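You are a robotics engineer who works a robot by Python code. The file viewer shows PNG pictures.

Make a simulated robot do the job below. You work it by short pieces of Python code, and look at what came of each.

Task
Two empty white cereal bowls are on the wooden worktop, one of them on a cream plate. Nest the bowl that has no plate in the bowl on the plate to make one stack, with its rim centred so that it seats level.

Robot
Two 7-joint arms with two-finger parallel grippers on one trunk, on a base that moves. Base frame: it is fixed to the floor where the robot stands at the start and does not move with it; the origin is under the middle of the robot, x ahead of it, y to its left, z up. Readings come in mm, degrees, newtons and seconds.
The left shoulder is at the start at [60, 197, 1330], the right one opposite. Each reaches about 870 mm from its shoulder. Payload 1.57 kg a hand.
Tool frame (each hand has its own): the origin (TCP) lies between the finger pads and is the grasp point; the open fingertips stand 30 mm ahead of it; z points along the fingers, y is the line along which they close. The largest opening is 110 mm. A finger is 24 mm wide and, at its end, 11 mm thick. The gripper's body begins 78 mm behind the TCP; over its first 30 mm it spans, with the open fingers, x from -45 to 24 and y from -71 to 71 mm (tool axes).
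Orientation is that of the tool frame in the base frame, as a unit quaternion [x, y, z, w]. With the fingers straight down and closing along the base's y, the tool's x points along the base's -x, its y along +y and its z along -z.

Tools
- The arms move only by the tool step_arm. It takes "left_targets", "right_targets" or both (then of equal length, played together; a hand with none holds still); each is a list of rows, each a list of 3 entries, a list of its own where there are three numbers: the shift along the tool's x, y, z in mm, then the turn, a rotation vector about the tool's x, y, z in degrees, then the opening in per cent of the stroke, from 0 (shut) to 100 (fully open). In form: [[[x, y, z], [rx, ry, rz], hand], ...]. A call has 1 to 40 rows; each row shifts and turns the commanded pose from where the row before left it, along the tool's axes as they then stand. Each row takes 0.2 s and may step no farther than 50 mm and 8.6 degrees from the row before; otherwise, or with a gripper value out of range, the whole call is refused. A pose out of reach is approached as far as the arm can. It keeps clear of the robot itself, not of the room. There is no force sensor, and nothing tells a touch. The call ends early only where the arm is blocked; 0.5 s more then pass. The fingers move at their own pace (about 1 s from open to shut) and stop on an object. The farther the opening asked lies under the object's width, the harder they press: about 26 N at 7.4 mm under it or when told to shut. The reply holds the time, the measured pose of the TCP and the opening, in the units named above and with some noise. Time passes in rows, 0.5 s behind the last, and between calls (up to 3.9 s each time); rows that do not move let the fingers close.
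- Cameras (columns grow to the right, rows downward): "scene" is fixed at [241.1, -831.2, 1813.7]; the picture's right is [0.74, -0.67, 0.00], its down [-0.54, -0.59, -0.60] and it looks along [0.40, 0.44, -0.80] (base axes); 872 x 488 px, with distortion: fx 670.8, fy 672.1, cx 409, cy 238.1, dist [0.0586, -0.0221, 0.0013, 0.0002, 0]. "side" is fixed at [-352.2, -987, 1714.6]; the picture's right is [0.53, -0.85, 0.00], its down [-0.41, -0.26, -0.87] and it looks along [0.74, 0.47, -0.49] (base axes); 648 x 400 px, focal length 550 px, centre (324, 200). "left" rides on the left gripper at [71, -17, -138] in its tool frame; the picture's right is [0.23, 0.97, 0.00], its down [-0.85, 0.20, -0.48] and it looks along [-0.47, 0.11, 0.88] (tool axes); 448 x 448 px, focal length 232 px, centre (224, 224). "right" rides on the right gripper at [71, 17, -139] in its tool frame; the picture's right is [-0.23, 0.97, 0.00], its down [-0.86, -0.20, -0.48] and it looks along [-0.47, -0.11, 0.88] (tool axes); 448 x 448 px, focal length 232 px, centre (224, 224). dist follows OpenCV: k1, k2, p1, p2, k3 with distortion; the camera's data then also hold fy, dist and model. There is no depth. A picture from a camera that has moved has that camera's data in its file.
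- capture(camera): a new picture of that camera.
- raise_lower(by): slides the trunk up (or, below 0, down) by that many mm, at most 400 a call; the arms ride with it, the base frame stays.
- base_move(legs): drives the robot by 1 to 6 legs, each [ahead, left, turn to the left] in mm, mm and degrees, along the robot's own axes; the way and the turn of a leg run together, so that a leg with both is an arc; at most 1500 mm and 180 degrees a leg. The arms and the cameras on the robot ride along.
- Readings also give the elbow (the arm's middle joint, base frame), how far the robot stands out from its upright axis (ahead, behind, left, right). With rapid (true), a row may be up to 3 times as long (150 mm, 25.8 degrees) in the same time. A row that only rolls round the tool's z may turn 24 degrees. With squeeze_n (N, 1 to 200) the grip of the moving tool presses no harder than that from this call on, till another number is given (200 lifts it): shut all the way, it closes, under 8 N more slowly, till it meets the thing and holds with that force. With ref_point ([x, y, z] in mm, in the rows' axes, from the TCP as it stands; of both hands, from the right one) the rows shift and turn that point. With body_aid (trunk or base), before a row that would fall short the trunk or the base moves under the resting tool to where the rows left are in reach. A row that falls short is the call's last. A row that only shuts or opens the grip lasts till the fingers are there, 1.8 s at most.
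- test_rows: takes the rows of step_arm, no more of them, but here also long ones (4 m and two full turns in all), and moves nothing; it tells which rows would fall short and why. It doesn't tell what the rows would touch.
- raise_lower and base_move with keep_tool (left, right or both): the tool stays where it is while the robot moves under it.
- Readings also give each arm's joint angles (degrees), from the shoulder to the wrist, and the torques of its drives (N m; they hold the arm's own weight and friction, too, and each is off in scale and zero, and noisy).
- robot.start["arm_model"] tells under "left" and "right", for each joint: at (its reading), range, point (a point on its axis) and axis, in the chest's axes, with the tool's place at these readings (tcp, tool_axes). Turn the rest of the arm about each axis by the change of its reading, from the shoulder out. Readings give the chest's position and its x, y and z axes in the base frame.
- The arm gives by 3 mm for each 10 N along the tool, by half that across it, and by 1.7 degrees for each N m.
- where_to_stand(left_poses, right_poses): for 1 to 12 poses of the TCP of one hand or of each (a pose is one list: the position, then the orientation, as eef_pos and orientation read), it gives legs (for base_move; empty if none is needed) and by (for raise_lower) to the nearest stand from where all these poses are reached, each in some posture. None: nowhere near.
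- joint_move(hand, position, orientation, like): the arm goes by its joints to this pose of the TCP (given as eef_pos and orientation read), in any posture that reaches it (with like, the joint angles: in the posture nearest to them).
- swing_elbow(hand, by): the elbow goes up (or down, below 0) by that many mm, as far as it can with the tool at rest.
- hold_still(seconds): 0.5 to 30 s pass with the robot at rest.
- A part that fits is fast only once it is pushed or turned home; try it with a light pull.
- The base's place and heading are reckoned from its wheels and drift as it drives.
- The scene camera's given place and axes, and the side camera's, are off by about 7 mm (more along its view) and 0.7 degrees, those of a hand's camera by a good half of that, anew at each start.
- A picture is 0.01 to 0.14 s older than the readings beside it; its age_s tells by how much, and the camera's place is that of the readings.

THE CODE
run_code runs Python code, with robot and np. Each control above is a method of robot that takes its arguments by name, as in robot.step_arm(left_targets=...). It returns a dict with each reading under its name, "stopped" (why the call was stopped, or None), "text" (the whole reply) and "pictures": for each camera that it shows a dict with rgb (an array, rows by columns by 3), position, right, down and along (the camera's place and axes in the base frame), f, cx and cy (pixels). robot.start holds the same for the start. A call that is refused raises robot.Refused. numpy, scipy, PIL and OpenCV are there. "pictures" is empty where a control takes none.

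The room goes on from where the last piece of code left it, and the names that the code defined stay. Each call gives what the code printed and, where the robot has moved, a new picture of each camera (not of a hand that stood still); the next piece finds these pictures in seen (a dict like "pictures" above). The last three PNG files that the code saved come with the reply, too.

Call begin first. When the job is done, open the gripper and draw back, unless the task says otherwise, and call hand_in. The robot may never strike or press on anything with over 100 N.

Request:
begin()

```text
The code runs in /workdir/runs/start0.
time_s: 0.0
left_eef_pos: [450.6, -24.0, 1237.6]
left_orientation: [0.0, 1.0, 0.001, -0.001]
left_gripper_width: 110.2
left_joint angles: [-28.2, 23.5, 1.5, 95.2, -0.7, 61.2, 29.8]
left_joint torques: [0.18, -8.51, -0.2, -3.92, 0.02, 0.11, -0.01]
left_elbow: [198.3, 120.0, 1599.9]
right_eef_pos: [324.7, -381.9, 1202.7]
right_orientation: [0.0, 1.0, 0.001, -0.001]
right_gripper_width: 109.9
right_joint angles: [28.4, 6.5, -7.0, 126.8, 1.1, 46.7, -36.1]
right_joint torques: [0.1, -11.48, -0.43, -8.85, -0.02, 0.1, 0.02]
right_elbow: [119.8, -235.1, 1635.5]
trunk travel left (down, up): [-825.0, 165.0]
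robot x, y, heading: [-0.3, -4.6, -0.2]
stands out: [502.0, 290.0, 286.0, 454.0]
chest position: [2.5, -1.7, 1328.5]
chest axes: [[1.0, 0.0, -0.0017], [0.0, 1.0, 0.0013], [0.0017, -0.0013, 1.0]]
at 0 s; pictures: scene, right, left, side
```

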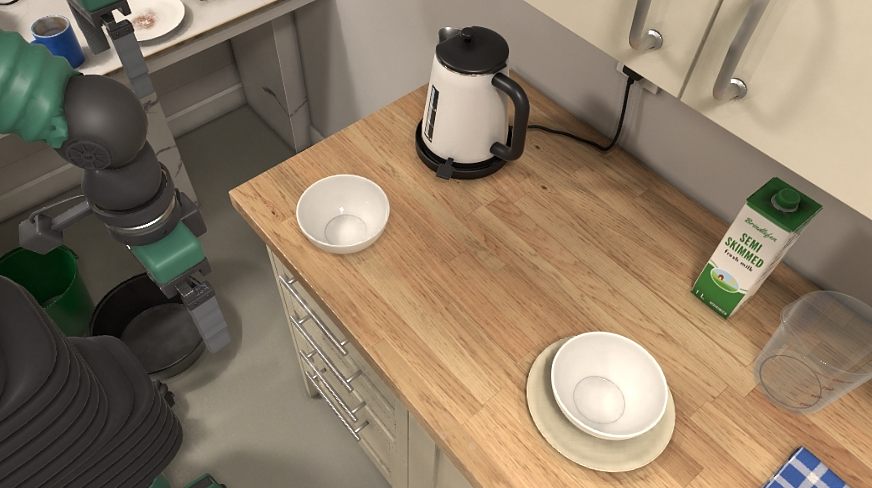

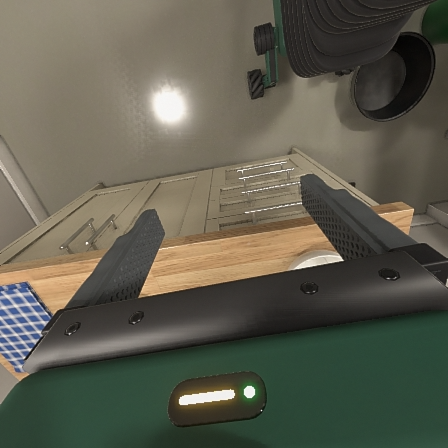

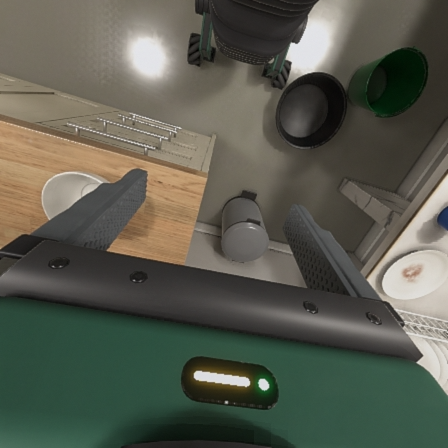

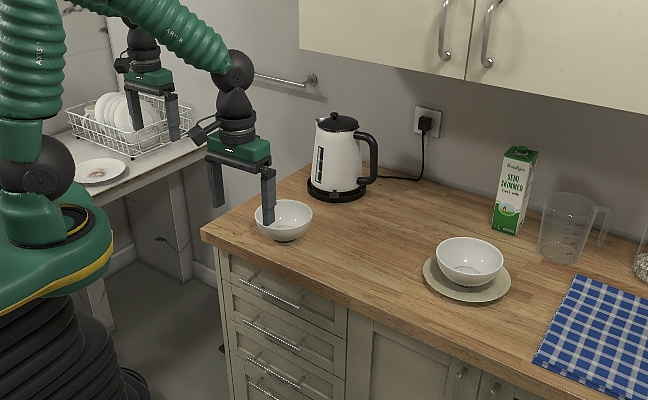

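```python
import cv2, json
from PIL import Image
S=robot.start
print(S.keys())
for k,v in S['pictures'].items():
    print(k,{a:b for a,b in v.items() if a!='rgb'}, v['rgb'].shape)
print(S['arm_model'])
print(S['text'])
def up(im,box,s,name):
    x0,y0,x1,y1=box
    c=cv2.resize(im[y0:y1,x0:x1],None,fx=s,fy=s,interpolation=cv2.INTER_CUBIC)
    Image.fromarray(c).save(name)
P0=S['pictures']
up(P0['scene']['rgb'],(270,150,420,280),6,'a.png')
up(P0['scene']['rgb'],(510,310,700,488),5,'b.png')
up(P0['side']['rgb'],(230,170,530,320),4,'c.png')
```

```text
dict_keys(['stopped', 'text', 'time_s', 'left_eef_pos', 'left_orientation', 'left_gripper_width', 'left_joint angles', 'left_joint torques', 'left_elbow', 'right_eef_pos', 'right_orientation', 'right_gripper_width', 'right_joint angles', 'right_joint torques', 'right_elbow', 'trunk travel left (down, up)', 'robot x, y, heading', 'stands out', 'chest position', 'chest axes', 'pictures', 'arm_model'])
scene {'position': array([ 241.1, -831.2, 1813.7]), 'right': array([ 0.741 , -0.6715,  0.    ]), 'down': array([-0.5374, -0.5929, -0.5997]), 'along': array([ 0.4027,  0.4444, -0.8002]), 'f': 670.8, 'cx': 409.0, 'cy': 238.1, 'fy': 672.1, 'dist': array([ 0.0586, -0.0221,  0.0013,  0.0002,  0.    ]), 'model': 'radial', 'age_s': 0.103} (488, 872, 3)
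right {'position': array([ 252.6, -365.5, 1341.7]), 'right': array([0.227 , 0.9739, 0.0015]), 'down': array([ 0.8551, -0.2001,  0.4782]), 'along': array([ 0.4661, -0.1073, -0.8782]), 'f': 232.5, 'cx': 224.0, 'cy': 224.0, 'age_s': 0.014} (448, 448, 3)
left {'position': array([ 380.1,  -40.1, 1376.9]), 'right': array([-0.2257,  0.9741,  0.0018]), 'down': array([0.8558, 0.1974, 0.4782]), 'along': array([ 0.4656,  0.1095, -0.8782]), 'f': 232.5, 'cx': 224.0, 'cy': 224.0, 'age_s': 0.037} (448, 448, 3)
side {'position': array([-352.2, -987. , 1714.6]), 'right': array([ 0.533 , -0.8461,  0.    ]), 'down': array([-0.4124, -0.2598, -0.8732]), 'along': array([ 0.7388,  0.4654, -0.4874]), 'f': 549.5, 'cx': 324.0, 'cy': 200.0, 'age_s': 0.09} (400, 648, 3)
{'left': {'at': [-28.2, 23.51, 1.45, 95.2, -0.66, 61.25, 29.85], 'range': [[-129.0, 129.0], [-18.0, 155.0], [-147.0, 147.0], [2.0, 147.0], [-164.0, 164.0], [-115.0, 115.0], [-172.0, 172.0]], 'point': [[57.9, 198.8, -99.2], [57.7, 198.9, 0.8], [90.3, 181.5, 86.3], [194.7, 124.6, 271.8], [285.0, 73.2, 255.6], [445.3, -18.7, 155.0], [445.4, -18.9, 85.0]], 'axis': [[-0.0017, 0.0013, 1.0], [0.4725, 0.8813, -0.0004], [-0.3499, 0.1873, -0.9179], [0.4928, 0.8701, -0.0104], [-0.7616, 0.4371, 0.4783], [0.4977, 0.8674, -0.0003], [-0.0025, 0.0017, 1.0]], 'slides': [False, False, False, False, False, False, False], 'tcp': [445.9, -19.2, -88.0], 'tool_axes': [[-1.0, 0.0, -0.0025], [0.0, 1.0, -0.0017], [0.0025, -0.0017, -1.0]]}, 'right': {'at': [28.37, 6.53, -7.03, 126.78, 1.12, 46.69, -36.12], 'range': [[-129.0, 129.0], [-18.0, 155.0], [-147.0, 147.0], [2.0, 147.0], [-164.0, 164.0], [-115.0, 115.0], [-172.0, 172.0]], 'point': [[57.9, -195.6, -98.7], [57.7, -195.4, 1.3], [66.9, -200.4, 93.9], [117.0, -232.3, 306.1], [195.4, -288.6, 264.3], [319.4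, -379.1, 120.4], [319.6, -379.2, 50.4]], 'axis': [[0.0017, -0.0013, -1.0], [0.4751, 0.8799, -0.0004], [0.0984, -0.0528, 0.9937], [0.5786, 0.8155, -0.014], [0.5895, -0.4301, -0.6837], [0.5895, 0.8077, 0.0003], [0.0025, -0.0015, -1.0]], 'slides': [False, False, False, False, False, False, False], 'tcp': [320.1, -379.4, -122.6], 'tool_axes': [[-1.0, 0.0, -0.0025], [0.0, 1.0, -0.0015], [0.0025, -0.0015, -1.0]]}}
time_s: 0.0
left_eef_pos: [450.6, -24.0, 1237.6]
left_orientation: [0.0, 1.0, 0.001, -0.001]
left_gripper_width: 110.2
left_joint angles: [-28.2, 23.5, 1.5, 95.2, -0.7, 61.2, 29.8]
left_joint torques: [0.18, -8.51, -0.2, -3.92, 0.02, 0.11, -0.01]
left_elbow: [198.3, 120.0, 1599.9]
right_eef_pos: [324.7, -381.9, 1202.7]
right_orientation: [0.0, 1.0, 0.001, -0.001]
right_gripper_width: 109.9
right_joint angles: [28.4, 6.5, -7.0, 126.8, 1.1, 46.7, -36.1]
right_joint torques: [0.1, -11.48, -0.43, -8.85, -0.02, 0.1, 0.02]
right_elbow: [119.8, -235.1, 1635.5]
trunk travel left (down, up): [-825.0, 165.0]
robot x, y, heading: [-0.3, -4.6, -0.2]
stands out: [502.0, 290.0, 286.0, 454.0]
chest position: [2.5, -1.7, 1328.5]
chest axes: [[1.0, 0.0, -0.0017], [0.0, 1.0, 0.0013], [0.0017, -0.0013, 1.0]]
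at 0 s; pictures: a.png, b.png, c.png
```

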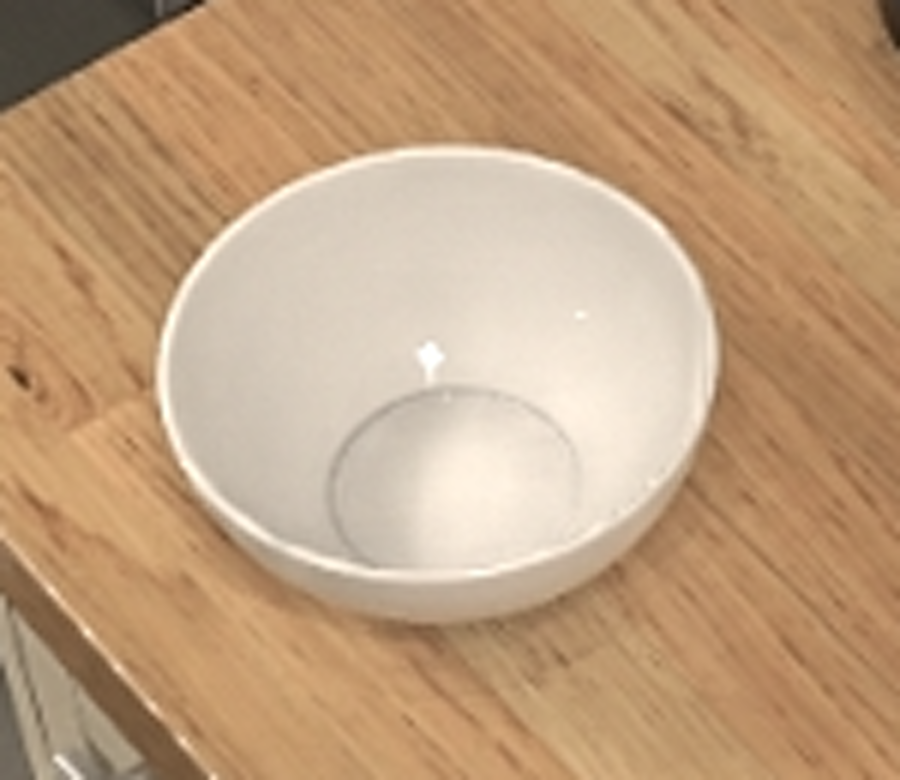

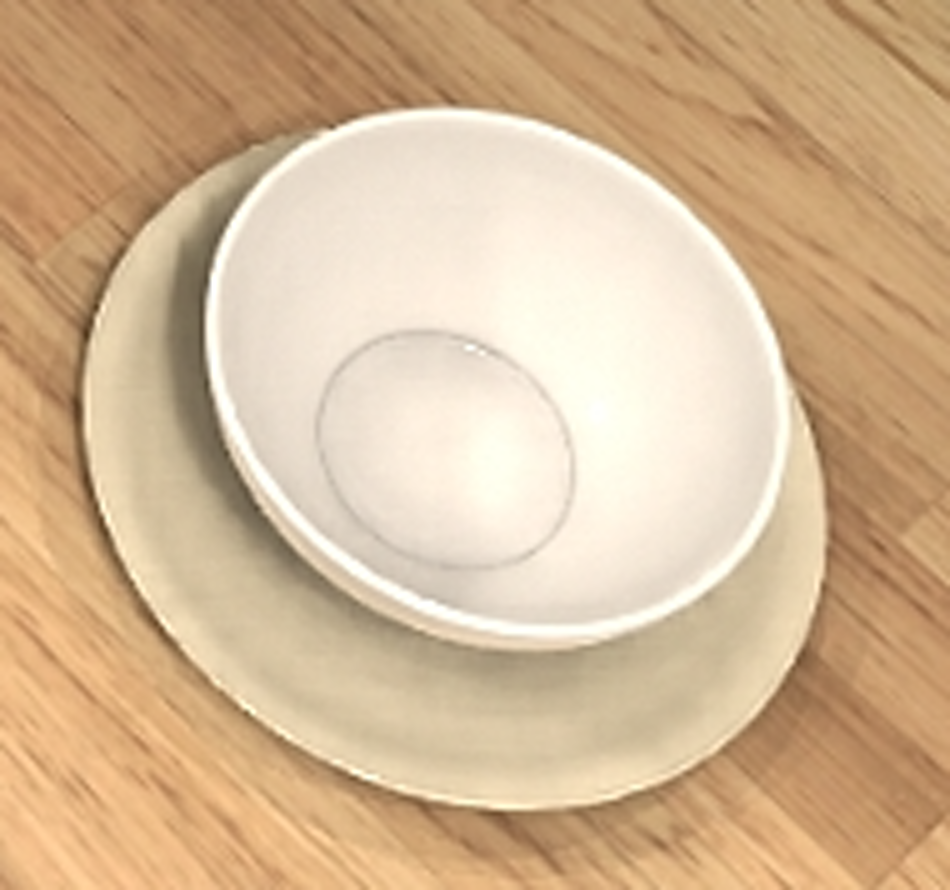

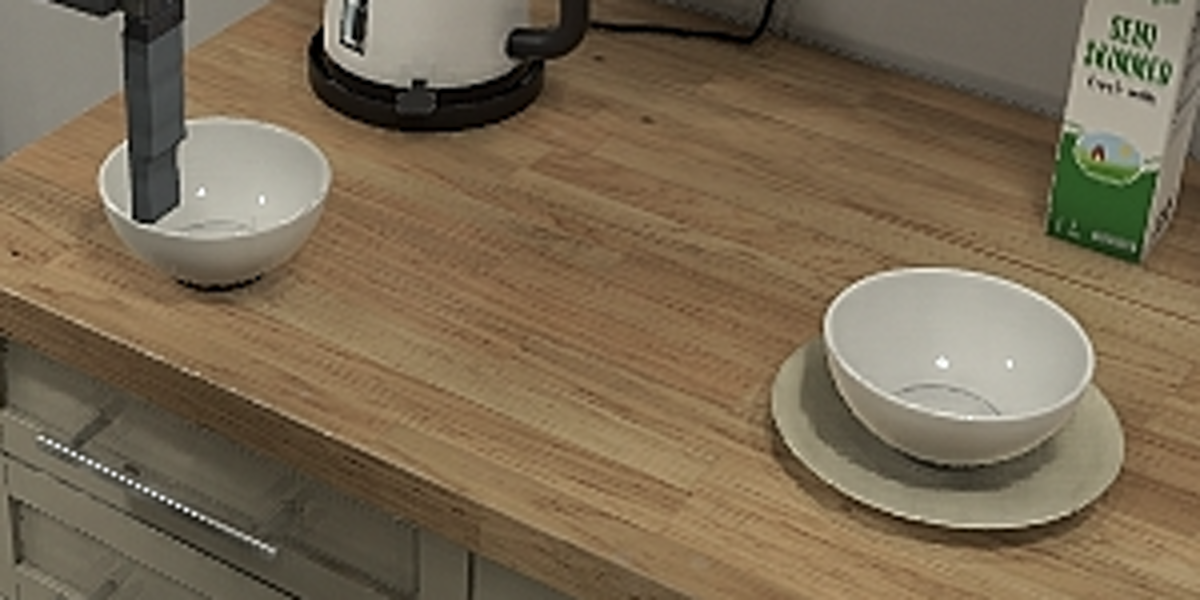

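```python
from scipy.optimize import least_squares
from scipy.spatial.transform import Rotation as Rot
np.set_printoptions(precision=2,suppress=True,linewidth=150)
def proj(c,P):
    P=np.atleast_2d(np.array(P,float))-c['position']
    x=P@c['right']/(P@c['along']); y=P@c['down']/(P@c['along'])
    if 'dist' in c and c['dist'] is not None:
        k1,k2,p1,p2,k3=c['dist']; r2=x*x+y*y; g=1+k1*r2+k2*r2*r2+k3*r2**3
        x,y=x*g+2*p1*x*y+p2*(r2+2*x*x), y*g+p1*(r2+2*y*y)+2*p2*x*y
    return np.stack([c['f']*x+c['cx'],c.get('fy',c['f'])*y+c['cy']],1)
def ray(c,uv):
    uv=np.atleast_2d(np.array(uv,float))
    K=np.array([[c['f'],0,c['cx']],[0,c.get('fy',c['f']),c['cy']],[0,0,1]])
    d=np.array(c['dist'],float) if c.get('dist') is not None else np.zeros(5)
    n=cv2.undistortPoints(uv.reshape(-1,1,2),K,d).reshape(-1,2)
    r=n[:,:1]*c['right']+n[:,1:]*c['down']+c['along']
    return r/np.linalg.norm(r,axis=1,keepdims=True)
def onz(c,uv,z):
    r=ray(c,uv); t=(z-c['position'][2])/r[:,2]
    return c['position']+r*t[:,None]
def tri(obs):
    A=np.zeros((3,3));b=np.zeros(3)
    for c,uv in obs:
        r=ray(c,uv)[0]; M=np.eye(3)-np.outer(r,r); A+=M; b+=M@c['position']
    p=np.linalg.solve(A,b)
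    return p,[ (proj(c,p)[0]-uv).round(1) for c,uv in obs]
def unz(pts,box,s): return (np.array(pts,float)+0.5)/s-0.5+np.array(box[:2])
def circfit(obs,x0):
    def res(p):
        out=[]
        for c,uv in obs:
            q=onz(c,uv,p[2]); out+=list(np.hypot(q[:,0]-p[0],q[:,1]-p[1])-p[3])
        return out
    r=least_squares(res,x0); return r.x,np.std(r.fun)
A_sc=unz([(440,146),(300,180),(200,265),(158,380),(190,475),(280,551),(420,583),(560,556),(680,460),(719,350),(680,245),(570,168)],(270,150),6)
B_sc=unz([(440,107),(300,147),(225,232),(205,325),(235,445),(330,555),(430,615),(540,639),(680,600),(765,510),(790,410),(745,280),(660,185),(550,125)],(510,310),5)
A_si=unz([(98,180),(110,153),(230,117),(295,132),(331,175),(300,216),(215,239),(120,215)],(230,170),4)
B_si=unz([(823,325),(850,287),(930,267),(1020,283),(1080,325),(1095,362),(1060,405),(985,422),(900,405),(840,365)],(230,170),4)
A,s=circfit([(P0['scene'],A_sc),(P0['side'],A_si)],[550,-250,950,70]);print(A,s)
B,s=circfit([(P0['scene'],B_sc),(P0['side'],B_si)],[650,-750,950,70]);print(B,s)
print('corner',tri([(P0['scene'],(229.5,193)),(P0['side'],(200.5,229)),(P0['left'],(207,177))]))
print('corner',tri([(P0['scene'],(229.5,193)),(P0['side'],(200.5,229))]))
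print('knot',tri([(P0['scene'],(543,187)),(P0['side'],unz([(647,120)],(230,170),4)[0])]))
print('knot',tri([(P0['scene'],unz([(18,375)],(270,150),6)[0]),(P0['side'],unz([(15,253)],(230,170),4)[0])]))
```

```text
[ 606.88 -268.54 1008.14   73.12] 4.042307905214832
[ 682.65 -723.01 1006.36   73.65] 2.119732485542149
corner (array([525.88, -43.82, 922.76]), [array([-2.2, -3.9]), array([0.4, 2.4]), array([-1.6,  0.6])])
corner (array([519.28, -56.86, 934.49]), [array([-2.8, -2.2]), array([1.9, 1.2])])
knot (array([ 922.67, -417.3 ,  942.99]), [array([-1.8, -1.1]), array([1.2, 0.4])])
knot (array([ 548.56, -144.51,  937.2 ]), [array([-2.3, -1.8]), array([1.6, 1. ])])
at 0 s; pictures: none, as the robot has not moved
```

```python
print('edge',onz(P0['scene'],[(229.5,193),(300,277),(400,398),(474,487)],935))
print('edge side',onz(P0['side'],[(200.5,229),(350,301),(600,394)],935))
print('left edge',onz(P0['scene'],[(229.5,193),(425,86)],935))
print('wheels',onz(P0['left'],[(198,64),(190,50),(275,86),(290,75)],30))
print('wheels R',onz(P0['right'],[(255,97),(262,35)],30))
print('bins',onz(P0['left'],[(312,110),(312,148),(277,110),(390,82)],250))
print('kettle',onz(P0['scene'],[(465,180),(416,145)],935), tri([(P0['scene'],(467,33)),(P0['side'],(334,115))]))
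print('milk',tri([(P0['scene'],(787,197)),(P0['side'],(523,149))]))
print('cupboard handle',tri([(P0['scene'],(652,40)),(P0['side'],(447,56))]),tri([(P0['scene'],(736,89)),(P0['side'],(488,62))]))
print('cupboard bottom',tri([(P0['scene'],(679,98)),(P0['side'],(465,80))]))
print('drawer handle',tri([(P0['scene'],(280,276)),(P0['side'],(239.5,279.5))]),tri([(P0['scene'],(345,353)),(P0['side'],(298.5,308))]))
q=[0,1,0,0]
print(robot.where_to_stand(right_poses=[[607,-340,1020]+q,[683,-795,1030]+q,[607,-340,1150]+q,[683,-795,1150]+q]))
up(P0['left']['rgb'],(0,0,448,300),3,'a.png')
up(P0['right']['rgb'],(0,0,448,300),3,'b.png')
```

```text
edge [[ 519.91  -64.64  935.  ]
 [ 505.8  -284.83  935.  ]
 [ 488.65 -539.41  935.  ]
 [ 479.42 -691.31  935.  ]]
edge side [[  520.58   -49.04   935.  ]
 [  475.92  -532.63   935.  ]
 [  491.32 -1037.26   935.  ]]
left edge [[519.91 -64.64 935.  ]
 [957.11 -87.91 935.  ]]
wheels [[ 270.68 -191.     30.  ]
 [ 225.55 -236.94   30.  ]
 [ 273.58  198.76   30.  ]
 [ 212.99  255.08   30.  ]]
wheels R [[ 286.31 -213.68   30.  ]
 [  53.87 -143.34   30.  ]]
bins [[340.13 346.42 250.  ]
 [489.57 410.8  250.  ]
 [374.56 197.75 250.  ]
 [169.73 619.69 250.  ]]
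kettle [[ 841.03 -315.04  935.  ]
 [ 835.11 -194.72  935.  ]] (array([ 895.25, -238.15, 1172.29]), [array([-1.9, -1.6]), array([1.2, 0.7])])
milk (array([ 959.42, -739.49, 1165.2 ]), [array([-0. , -0.1]), array([0., 0.])])
cupboard handle (array([ 767.49, -589.49, 1414.8 ]), [array([-1.1, -0.6]), array([0.6, 0.1])]) (array([ 760.93, -679.92, 1416.7 ]), [array([-2.3, -0.9]), array([1. , 0.1])])
cupboard bottom (array([ 772.84, -632.98, 1368.89]), [array([-1.3, -0.6]), array([0.6, 0.1])])
drawer handle (array([ 513.34, -184.49,  824.34]), [array([-2.5, -1.8]), array([1.8, 1. ])]) (array([ 504.08, -378.98,  823.12]), [array([-2.5, -1.7]), array([1.9, 0.8])])
{'stopped': None, 'text': 'legs: [[225.0, -300.0, 0.0], [0.0, 0.0, 15.0]]\nby: 0.0', 'legs': [[225.0, -300.0, 0.0], [0.0, 0.0, 15.0]], 'by': 0.0, 'pictures': {}}
at 0 s; pictures: scene, side, a.png, b.png
```

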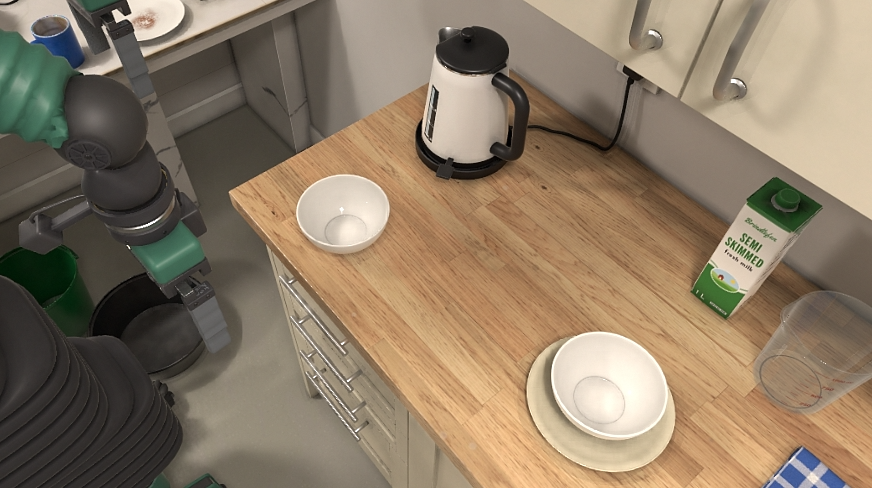

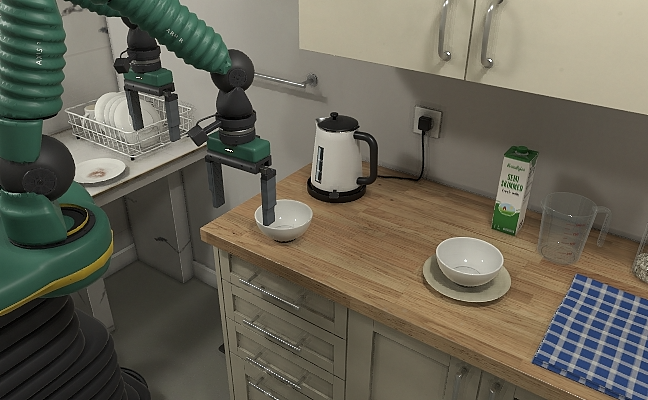

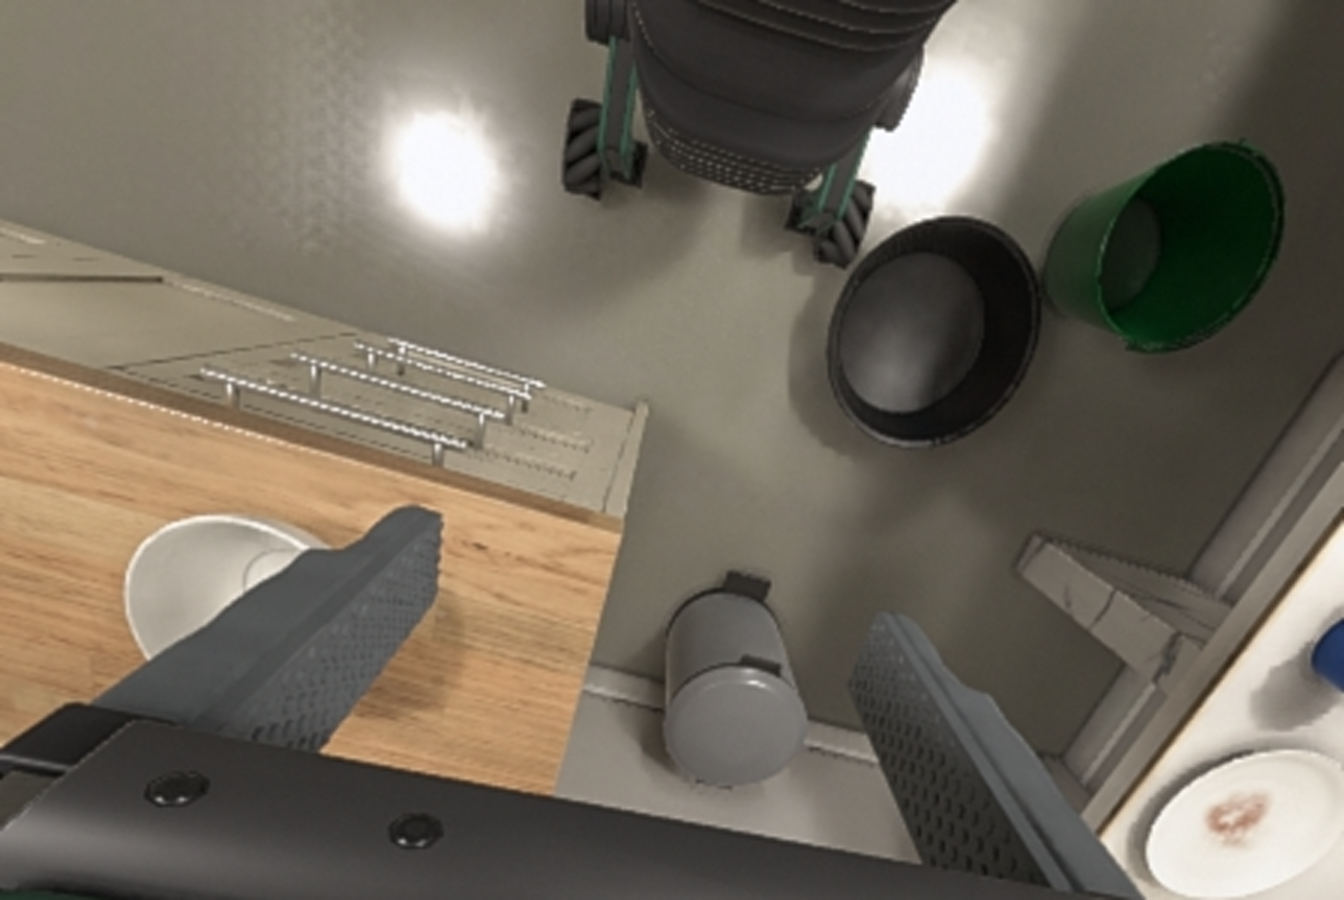

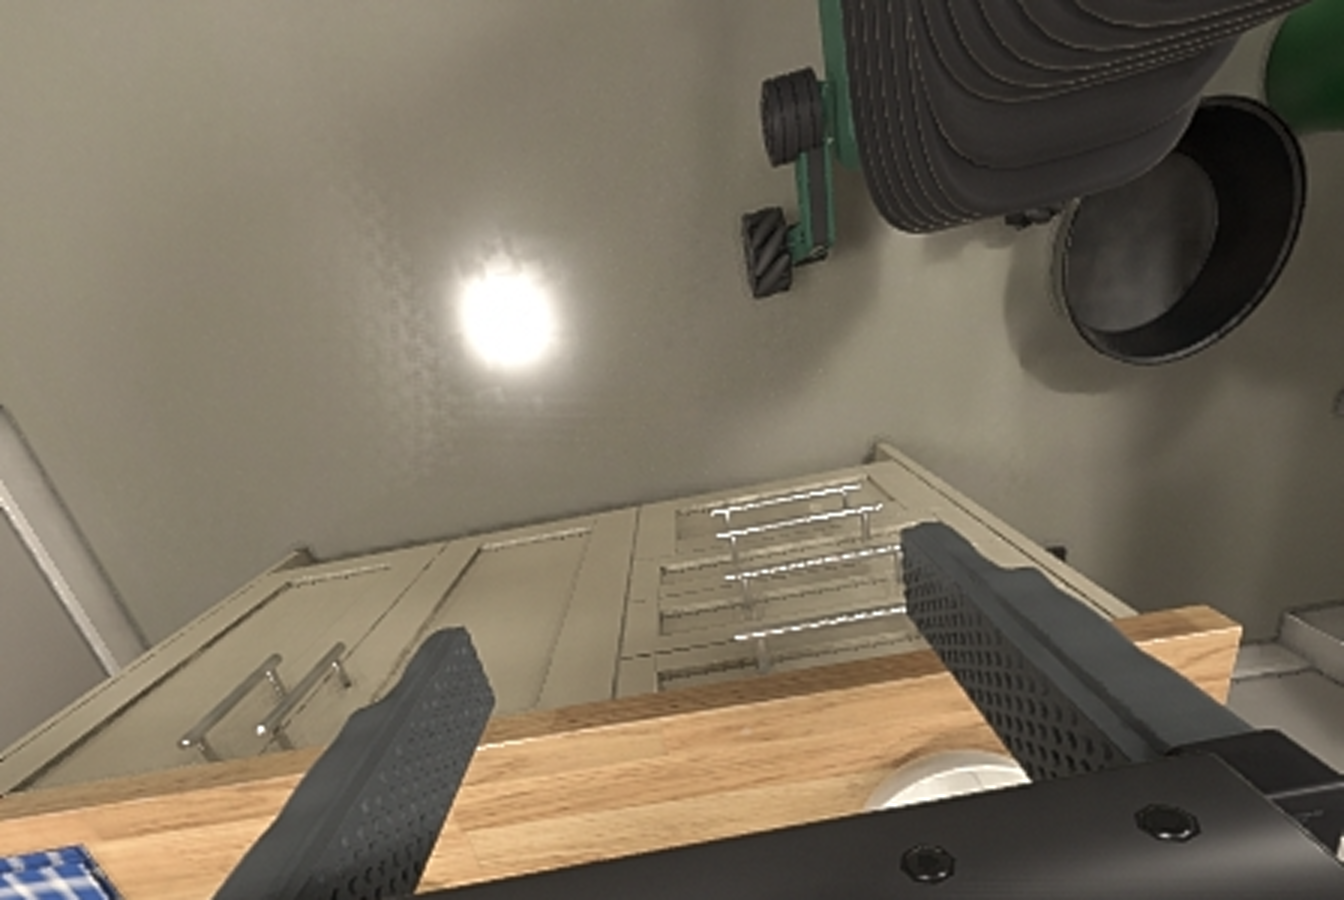

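```python
r=robot.base_move(legs=[[0,-150,0],[80,-150,0]])
print(r['text'])
last=r
```

```text
time_s: 3.1
left_eef_pos: [529.6, -341.2, 1238.4]
left_orientation: [0.002, 1.0, 0.007, 0.0]
left_gripper_width: 110.2
left_joint angles: [-27.1, 22.5, 1.3, 96.6, -0.3, 60.7, 28.3]
left_joint torques: [1.42, -8.71, -1.04, -4.29, 0.0, 0.06, 0.05]
left_elbow: [276.2, -178.5, 1604.3]
right_eef_pos: [401.6, -699.9, 1200.0]
right_orientation: [0.003, 1.0, 0.006, 0.0]
right_gripper_width: 109.9
right_joint angles: [27.3, 5.0, -6.5, 128.0, 0.4, 46.8, -33.9]
right_joint torques: [-0.33, -10.96, 0.34, -8.73, 0.08, 0.2, -0.16]
right_elbow: [190.4, -536.4, 1637.1]
trunk travel left (down, up): [-825.0, 165.0]
robot x, y, heading: [82.4, -306.2, -0.6]
stands out: [501.0, 335.0, 304.0, 464.0]
chest position: [83.4, -328.9, 1329.0]
chest axes: [[1.0, -0.0026, -0.0013], [0.0027, 0.9998, 0.0179], [0.0012, -0.0179, 0.9998]]
at 3 s; pictures: scene, right, left, side
```

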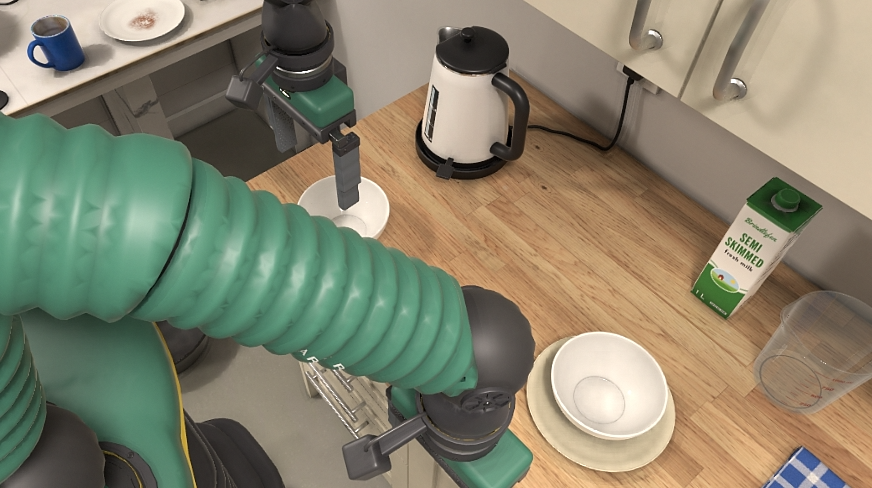

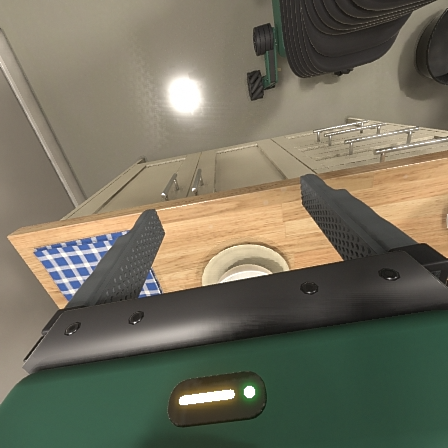

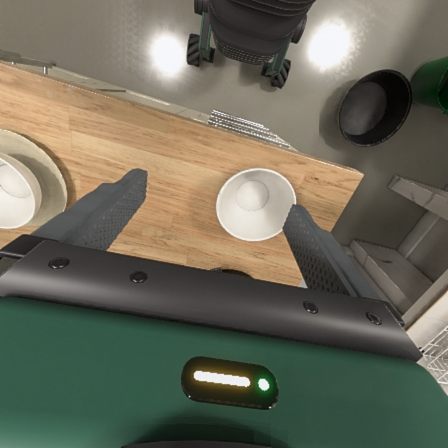

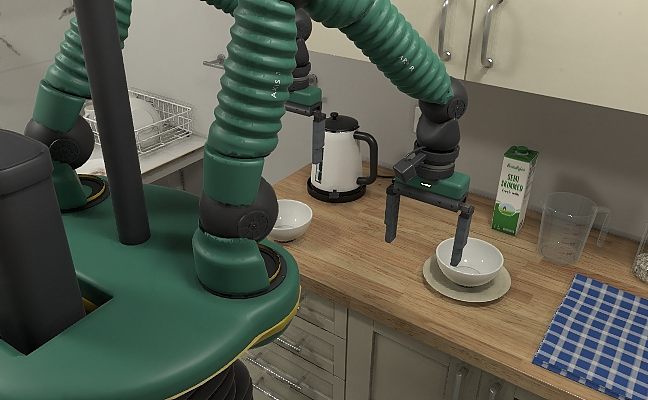

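```python
def show(r):
    for k in ['stopped','time_s','left_eef_pos','left_orientation','left_gripper_width','right_eef_pos','right_orientation','right_gripper_width','right_joint angles','right_joint torques','right_elbow','chest position']:
        print(k,r.get(k))
r=robot.hold_still(seconds=3); last=r; print(r['text'])
def pose(h,r=None):
    r=r or last
    return np.array(r[h+'_eef_pos'],float),Rot.from_quat(r[h+'_orientation'])
def rows_to(p0,R0,p1,R1,g,smm=25,sdeg=5,n=None):
    p1=np.array(p1,float); dv=(R0.inv()*R1).as_rotvec()
    n=n or max(1,int(np.ceil(max(np.linalg.norm(p1-p0)/smm,np.degrees(np.linalg.norm(dv))/sdeg))))
    rows=[];Rp=R0
    for i in range(n):
        rows.append([Rp.inv().apply((p1-p0)/n).tolist(),np.degrees(dv/n).tolist(),float(g)])
        Rp=Rp*Rot.from_rotvec(dv/n)
    return rows
grip={'left':100,'right':100}
def go(h,p1,R1=None,g=None,smm=25,sdeg=5,test=False,**kw):
    global last
    p0,R0=pose(h); R1=R0 if R1 is None else R1
    g=grip[h] if g is None else g
    rows=rows_to(p0,R0,p1,R1,g,smm,sdeg)
    if test:
        t=robot.test_rows(**{h+'_targets':rows}); print(t['text']); return
    grip[h]=g
    for i in range(0,len(rows),40):
        r=robot.step_arm(**{h+'_targets':rows[i:i+40]},**kw); last=r
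        if r['stopped']: print('STOPPED',r['stopped']); break
    p,R=pose(h); print(h,'at',p,'err',p-np.array(p1),'ang',np.degrees((R1.inv()*R).as_rotvec()),'w',r[h+'_gripper_width'])
    return r
DOWN=Rot.from_quat([0,1,0,0])
def Rz(a): return Rot.from_euler('z',a,degrees=True)
def Ry(a): return Rot.from_euler('y',a,degrees=True)
def Rx(a): return Rot.from_euler('x',a,degrees=True)
def cap(c):
    global last
    r=robot.capture(camera=c); 
    if 'right_eef_pos' in r: last=r
    return r['pictures'][c]
V={}
V['L1']=cap('left')
print({a:b for a,b in V['L1'].items() if a!='rgb'})
go('right',[620,-720,1130],Ry(-10)*DOWN,test=True)
```

```text
time_s: 6.1
left_eef_pos: [531.1, -320.4, 1239.6]
left_orientation: [0.001, 1.0, -0.003, -0.001]
left_gripper_width: 110.2
left_joint angles: [-28.3, 23.6, 1.5, 95.1, -0.7, 61.4, 30.0]
left_joint torques: [-1.52, -8.19, 0.34, -4.33, 0.01, 0.04, -0.02]
left_elbow: [280.9, -181.1, 1600.6]
right_eef_pos: [402.9, -678.1, 1206.5]
right_orientation: [0.0, 1.0, -0.002, -0.001]
right_gripper_width: 109.9
right_joint angles: [28.5, 6.5, -7.1, 126.8, 1.2, 46.8, -36.4]
right_joint torques: [0.62, -10.58, -0.84, -9.17, -0.05, 0.04, 0.01]
right_elbow: [200.4, -540.2, 1634.1]
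trunk travel left (down, up): [-825.0, 165.0]
robot x, y, heading: [82.3, -306.0, 0.1]
stands out: [502.0, 333.0, 304.0, 446.0]
chest position: [82.8, -296.9, 1328.7]
chest axes: [[1.0, -0.0025, -0.0017], [0.0025, 1.0, -0.006], [0.0018, 0.006, 1.0]]
{'position': array([ 460.1, -336.3, 1376.8]), 'right': array([-0.23,  0.97, -0.  ]), 'down': array([0.86, 0.2 , 0.48]), 'along': array([ 0.46,  0.1 , -0.88]), 'f': 232.5, 'cx': 224.0, 'cy': 224.0, 'age_s': 0.022}
every row is in reach
at 6 s; pictures: scene, right, left, side
```

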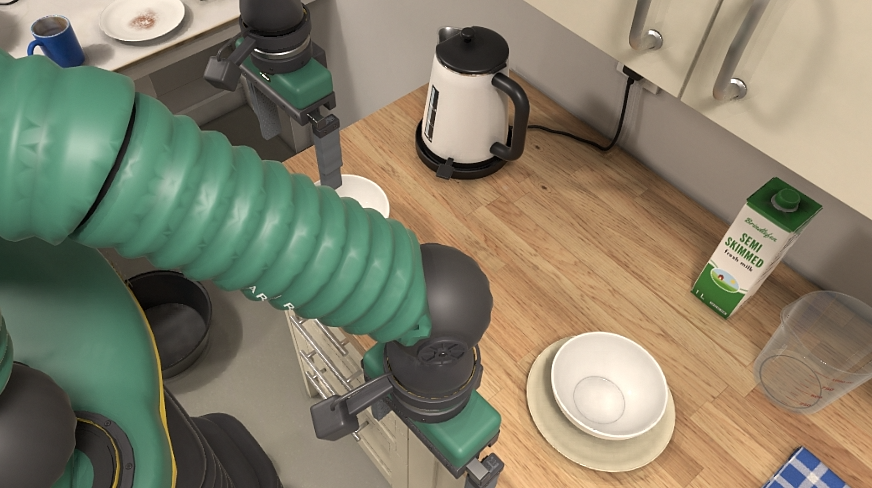

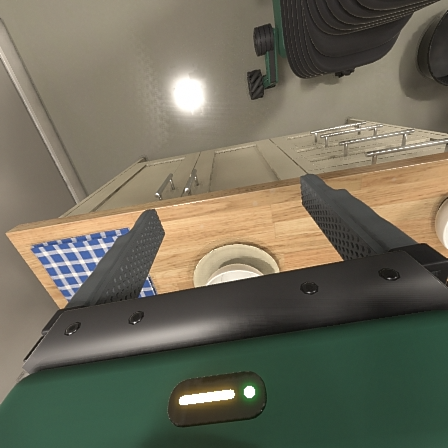

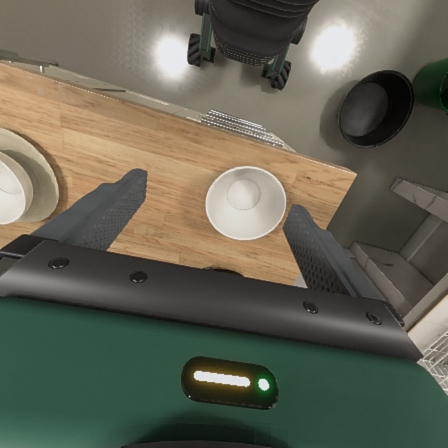

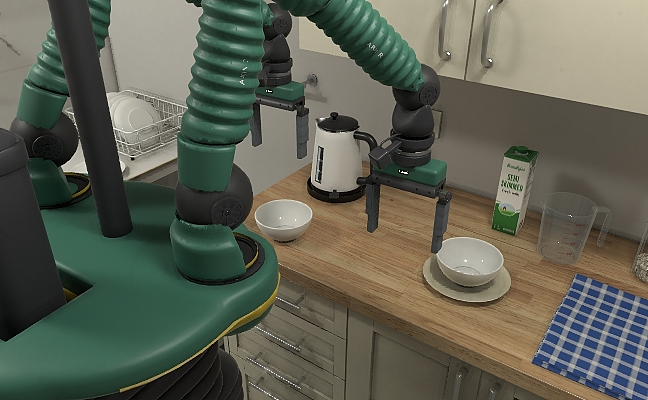

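```python
for i in range(12):
    r=robot.hold_still(seconds=0.5); print(r['time_s'],r['chest position'],r['robot x, y, heading'],r['right_eef_pos'],r['left_eef_pos'])
last=r
```

```text
6.6 [82.4, -313.3, 1328.5] [81.4, -307.9, -0.2] [402.2, -693.0, 1201.9] [529.8, -334.3, 1238.6]
7.1 [83.7, -304.3, 1329.4] [80.6, -305.4, -0.1] [402.9, -686.5, 1203.5] [529.5, -326.5, 1238.2]
7.6 [82.4, -306.3, 1328.5] [80.6, -305.3, -0.2] [403.1, -687.9, 1204.6] [531.9, -327.6, 1238.7]
8.1 [83.7, -309.0, 1329.5] [80.7, -305.7, -0.2] [402.4, -690.2, 1203.7] [530.8, -330.3, 1239.2]
8.7 [83.9, -305.9, 1327.8] [80.6, -305.3, -0.2] [403.2, -687.2, 1204.9] [530.9, -327.9, 1237.6]
9.2 [82.9, -307.7, 1329.5] [80.7, -305.6, -0.2] [403.3, -690.5, 1202.5] [531.2, -331.0, 1239.4]
9.7 [83.3, -307.8, 1328.0] [80.6, -305.4, -0.2] [403.8, -688.5, 1202.8] [530.3, -328.2, 1237.8]
10.2 [83.3, -308.1, 1328.0] [80.6, -305.5, -0.2] [403.8, -689.0, 1202.7] [530.3, -328.7, 1237.7]
10.7 [83.3, -308.2, 1328.0] [80.6, -305.5, -0.2] [403.8, -689.0, 1202.7] [530.3, -328.7, 1237.8]
11.2 [83.3, -308.2, 1328.0] [80.6, -305.5, -0.2] [403.8, -689.0, 1202.7] [530.3, -328.6, 1237.7]
11.7 [83.3, -308.1, 1328.0] [80.6, -305.5, -0.2] [403.8, -689.0, 1202.7] [530.3, -328.7, 1237.8]
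12.2 [83.3, -308.1, 1328.0] [80.6, -305.5, -0.2] [403.8, -689.0, 1202.7] [530.3, -328.6, 1237.8]
at 12 s; pictures: scene, right, left, side
```

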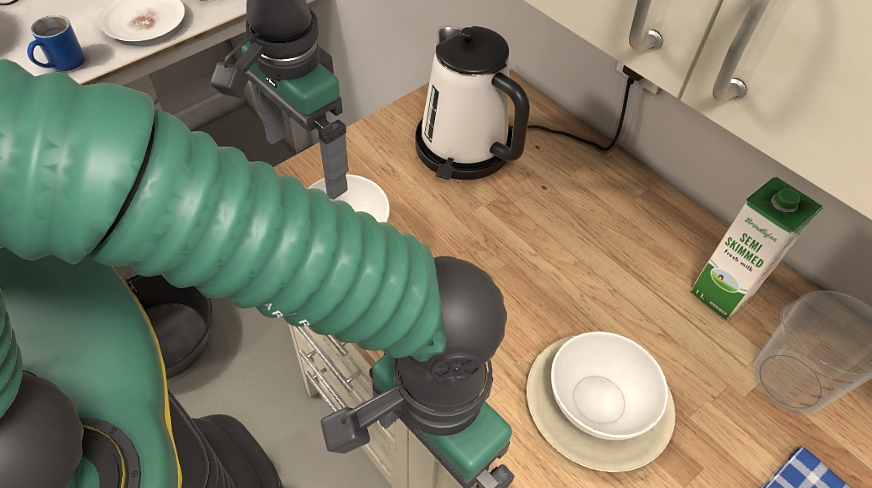

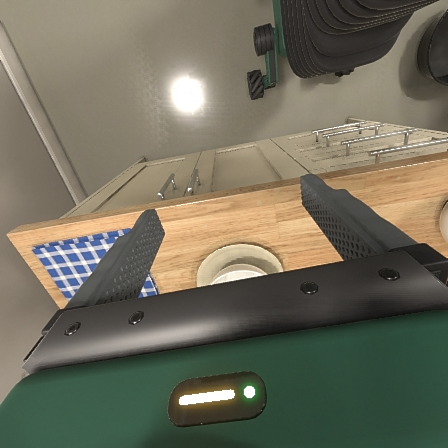

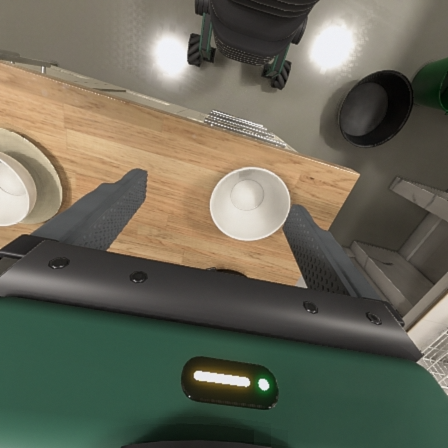

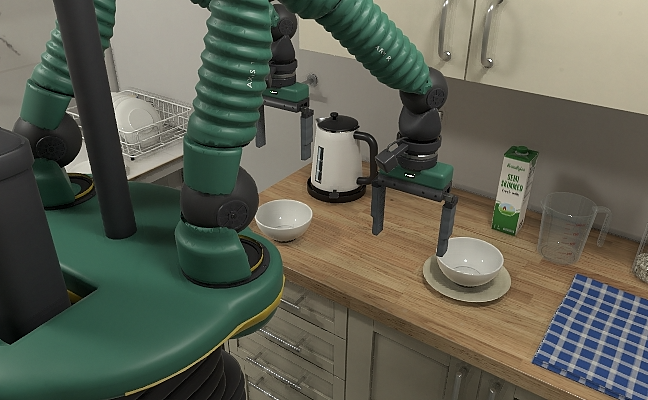

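```python
def view(name,h='right',settle=1.5,fixed=True):
    global last
    if settle: last=robot.hold_still(seconds=settle)
    c=cap(h); c=dict(c); c['tp'],c['tR']=pose(h); c['hand']=h; c['w']=last[h+'_gripper_width']
    V[name]=c
    if fixed:
        c['scene']=cap('scene'); c['side']=cap('side')
    return c
view('L1','left',0)
go('left',[440,0,1238],smm=20)
go('right',[620,-720,1130],Ry(-10)*DOWN,smm=20)
view('B1',settle=2)
show(last)
```

```text
left at [ 439.9   -0.5 1238.7] err [-0.1 -0.5  0.7] ang [ 0.11 -0.   -0.11] w 110.2
right at [ 621.4 -718.  1132. ] err [1.4 2.  2. ] ang [-0.21 -0.1   0.25] w 109.9
stopped None
time_s 21.9
left_eef_pos [440.4, 0.2, 1239.2]
left_orientation [0.001, 1.0, 0.001, 0.0]
left_gripper_width 110.2
right_eef_pos [621.3, -717.7, 1131.7]
right_orientation [0.002, 0.996, 0.002, 0.088]
right_gripper_width 109.9
right_joint angles [25.1, 39.8, -1.7, 90.4, 8.7, 41.1, -32.4]
right_joint torques [0.04, -21.89, -0.34, -9.35, 0.06, -0.04, 0.02]
right_elbow [343.6, -602.1, 1546.8]
chest position [82.9, -305.5, 1328.9]
at 22 s; pictures: scene, right, left, side
```

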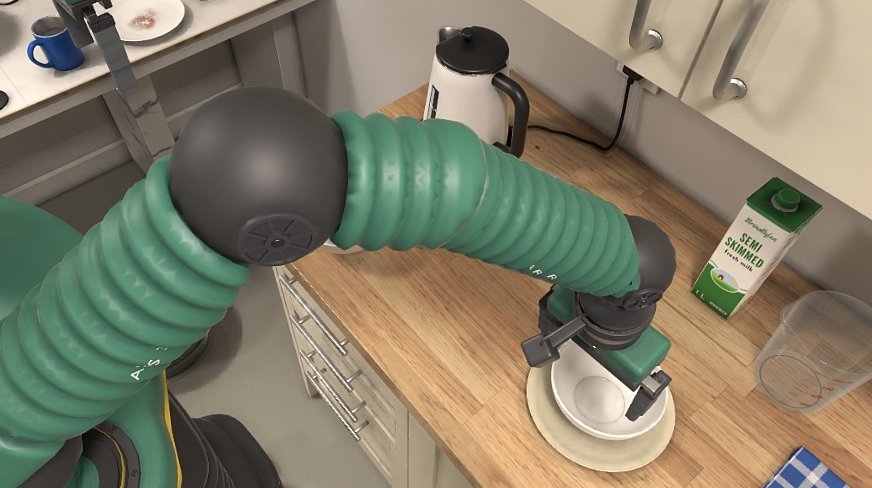

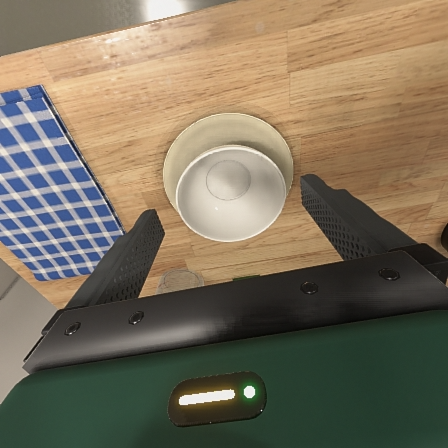

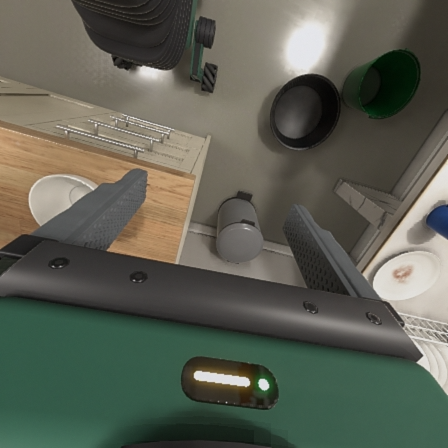

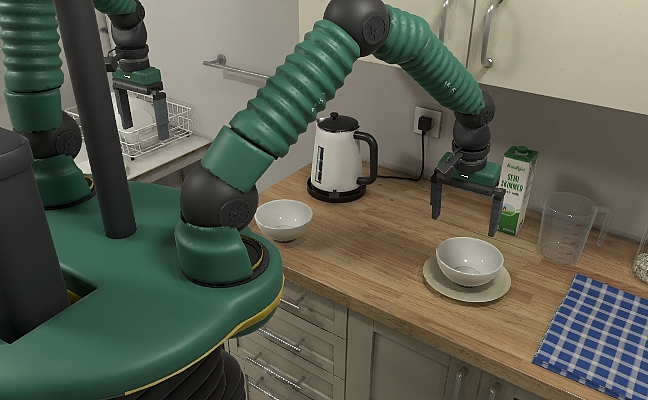

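```python
go('right',[660,-770,1110],Rz(50)*Ry(-15)*DOWN,smm=15,sdeg=5)
view('B2',settle=1.5); show(last)
go('right',[650,-670,1110],Rz(-60)*Ry(-15)*DOWN,smm=15,sdeg=5)
view('B3',settle=1.5); show(last)
Image.fromarray(np.hstack([cv2.resize(V[k]['rgb'][:300],None,fx=1.5,fy=1.5,interpolation=cv2.INTER_CUBIC) for k in ['B2','B3']])).save('a.png')
```

```text
right at [ 658.8 -772.7 1109. ] err [-1.2 -2.7 -1. ] ang [-0.18  0.1  -0.21] w 109.9
stopped None
time_s 26.2
left_eef_pos [439.2, -1.8, 1239.8]
left_orientation [0.002, 1.0, 0.001, 0.0]
left_gripper_width 110.2
right_eef_pos [658.7, -772.5, 1109.2]
right_orientation [-0.42, 0.899, 0.055, 0.117]
right_gripper_width 109.9
right_joint angles [40.9, 58.8, 14.9, 60.8, 2.4, 59.5, -84.6]
right_joint torques [0.06, -25.45, 1.46, -9.88, 0.3, 0.09, 0.02]
right_elbow [361.8, -679.1, 1463.5]
chest position [83.1, -306.1, 1328.5]
right at [ 648.6 -669.5 1110.3] err [-1.4  0.5  0.3] ang [-0.19 -0.02 -0.07] w 109.9
stopped None
time_s 33.4
left_eef_pos [439.4, 0.4, 1239.3]
left_orientation [0.002, 1.0, 0.0, 0.0]
left_gripper_width 110.2
right_eef_pos [648.6, -669.5, 1110.4]
right_orientation [0.495, 0.859, -0.064, 0.114]
right_gripper_width 109.9
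right_joint angles [-7.3, 46.6, -29.4, 90.5, 16.5, 37.1, 35.6]
right_joint torques [0.04, -21.57, -3.36, -8.73, -0.17, -0.12, 0.02]
right_elbow [388.2, -486.9, 1521.2]
chest position [82.9, -305.0, 1329.4]
at 33 s; pictures: scene, right, side, a.png
```

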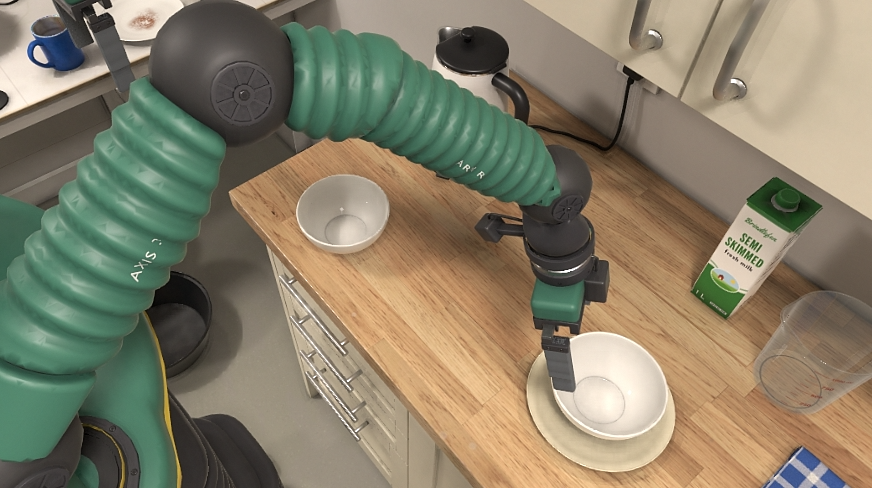

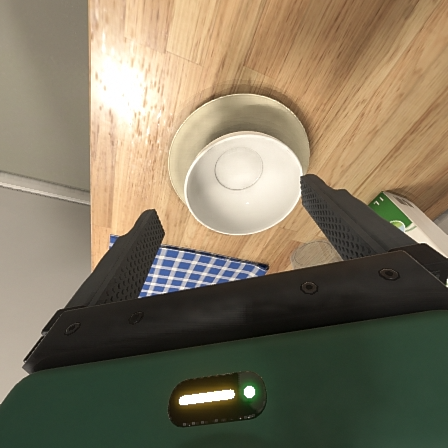

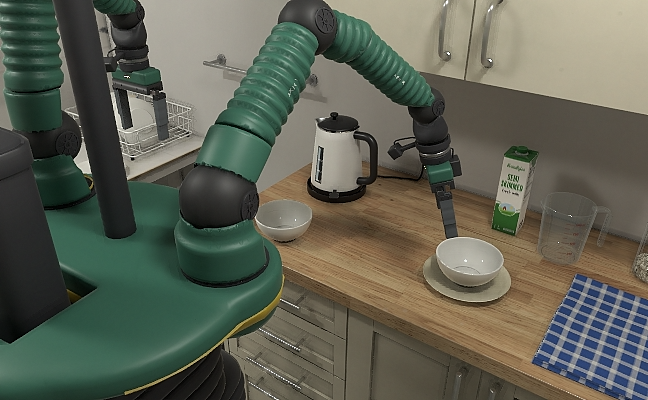

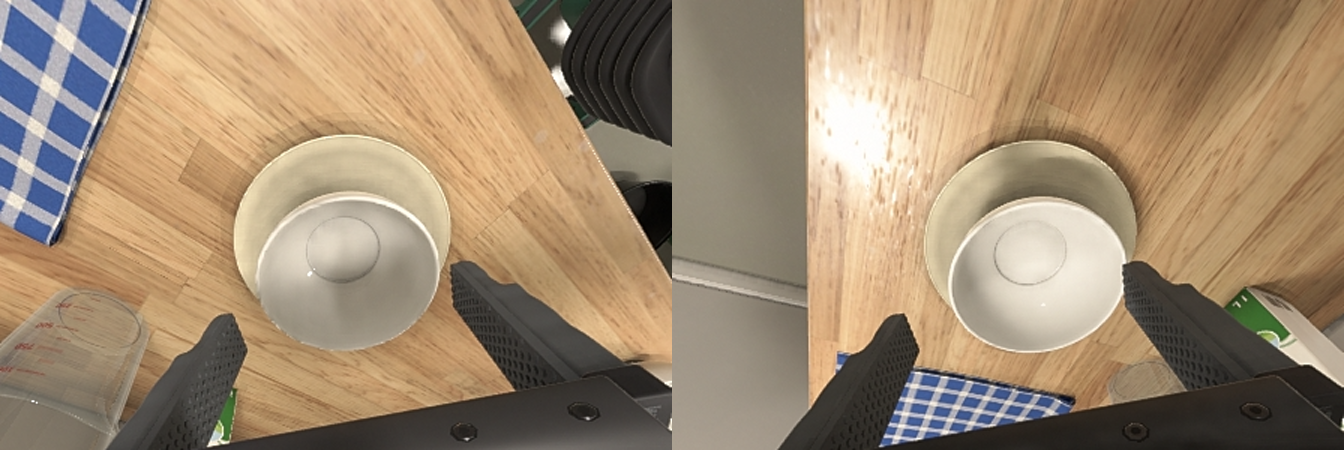

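```python
go('right',[600,-500,1150],Rz(-10)*Ry(-15)*DOWN,smm=15,sdeg=5)
view('M1',settle=1.5)
go('right',[585,-320,1100],Rz(50)*Ry(-15)*DOWN,smm=15,sdeg=5)
view('A1',settle=1.5); 
go('right',[545,-275,1100],Ry(-15)*DOWN,smm=15,sdeg=5)
view('A2',settle=1.5); 
go('right',[560,-235,1100],Rz(-45)*Ry(-12)*DOWN,smm=15,sdeg=5)
view('A3',settle=1.5); show(last)
Image.fromarray(np.hstack([cv2.resize(V[k]['rgb'][:300],None,fx=1.2,fy=1.2,interpolation=cv2.INTER_CUBIC) for k in ['M1','A1','A2']])).save('a.png')
```

```text
right at [ 600.6 -498.7 1150.4] err [0.6 1.3 0.4] ang [ 0.25 -0.13 -0.31] w 109.9
right at [ 585.5 -320.2 1099.7] err [ 0.5 -0.2 -0.3] ang [-0.01 -0.22 -0.03] w 109.9
right at [ 544.2 -274.5 1101.8] err [-0.8  0.5  1.8] ang [ 0.1   0.18 -0.13] w 109.9
right at [ 559.4 -235.4 1099.5] err [-0.6 -0.4 -0.5] ang [ 0.09 -0.08  0.03] w 109.9
stopped None
time_s 52.1
left_eef_pos [439.8, -0.2, 1239.1]
left_orientation [0.002, 1.0, 0.0, 0.0]
left_gripper_width 110.2
right_eef_pos [561.3, -234.6, 1098.6]
right_orientation [0.38, 0.919, -0.04, 0.098]
right_gripper_width 109.9
right_joint angles [-27.9, 44.8, 15.1, 90.4, -30.8, 48.7, 104.7]
right_joint torques [0.13, -21.85, 1.02, -8.8, -0.28, 0.14, 0.02]
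right_elbow [351.0, -380.1, 1525.6]
chest position [83.6, -303.0, 1328.1]
at 52 s; pictures: scene, right, side, a.png
```

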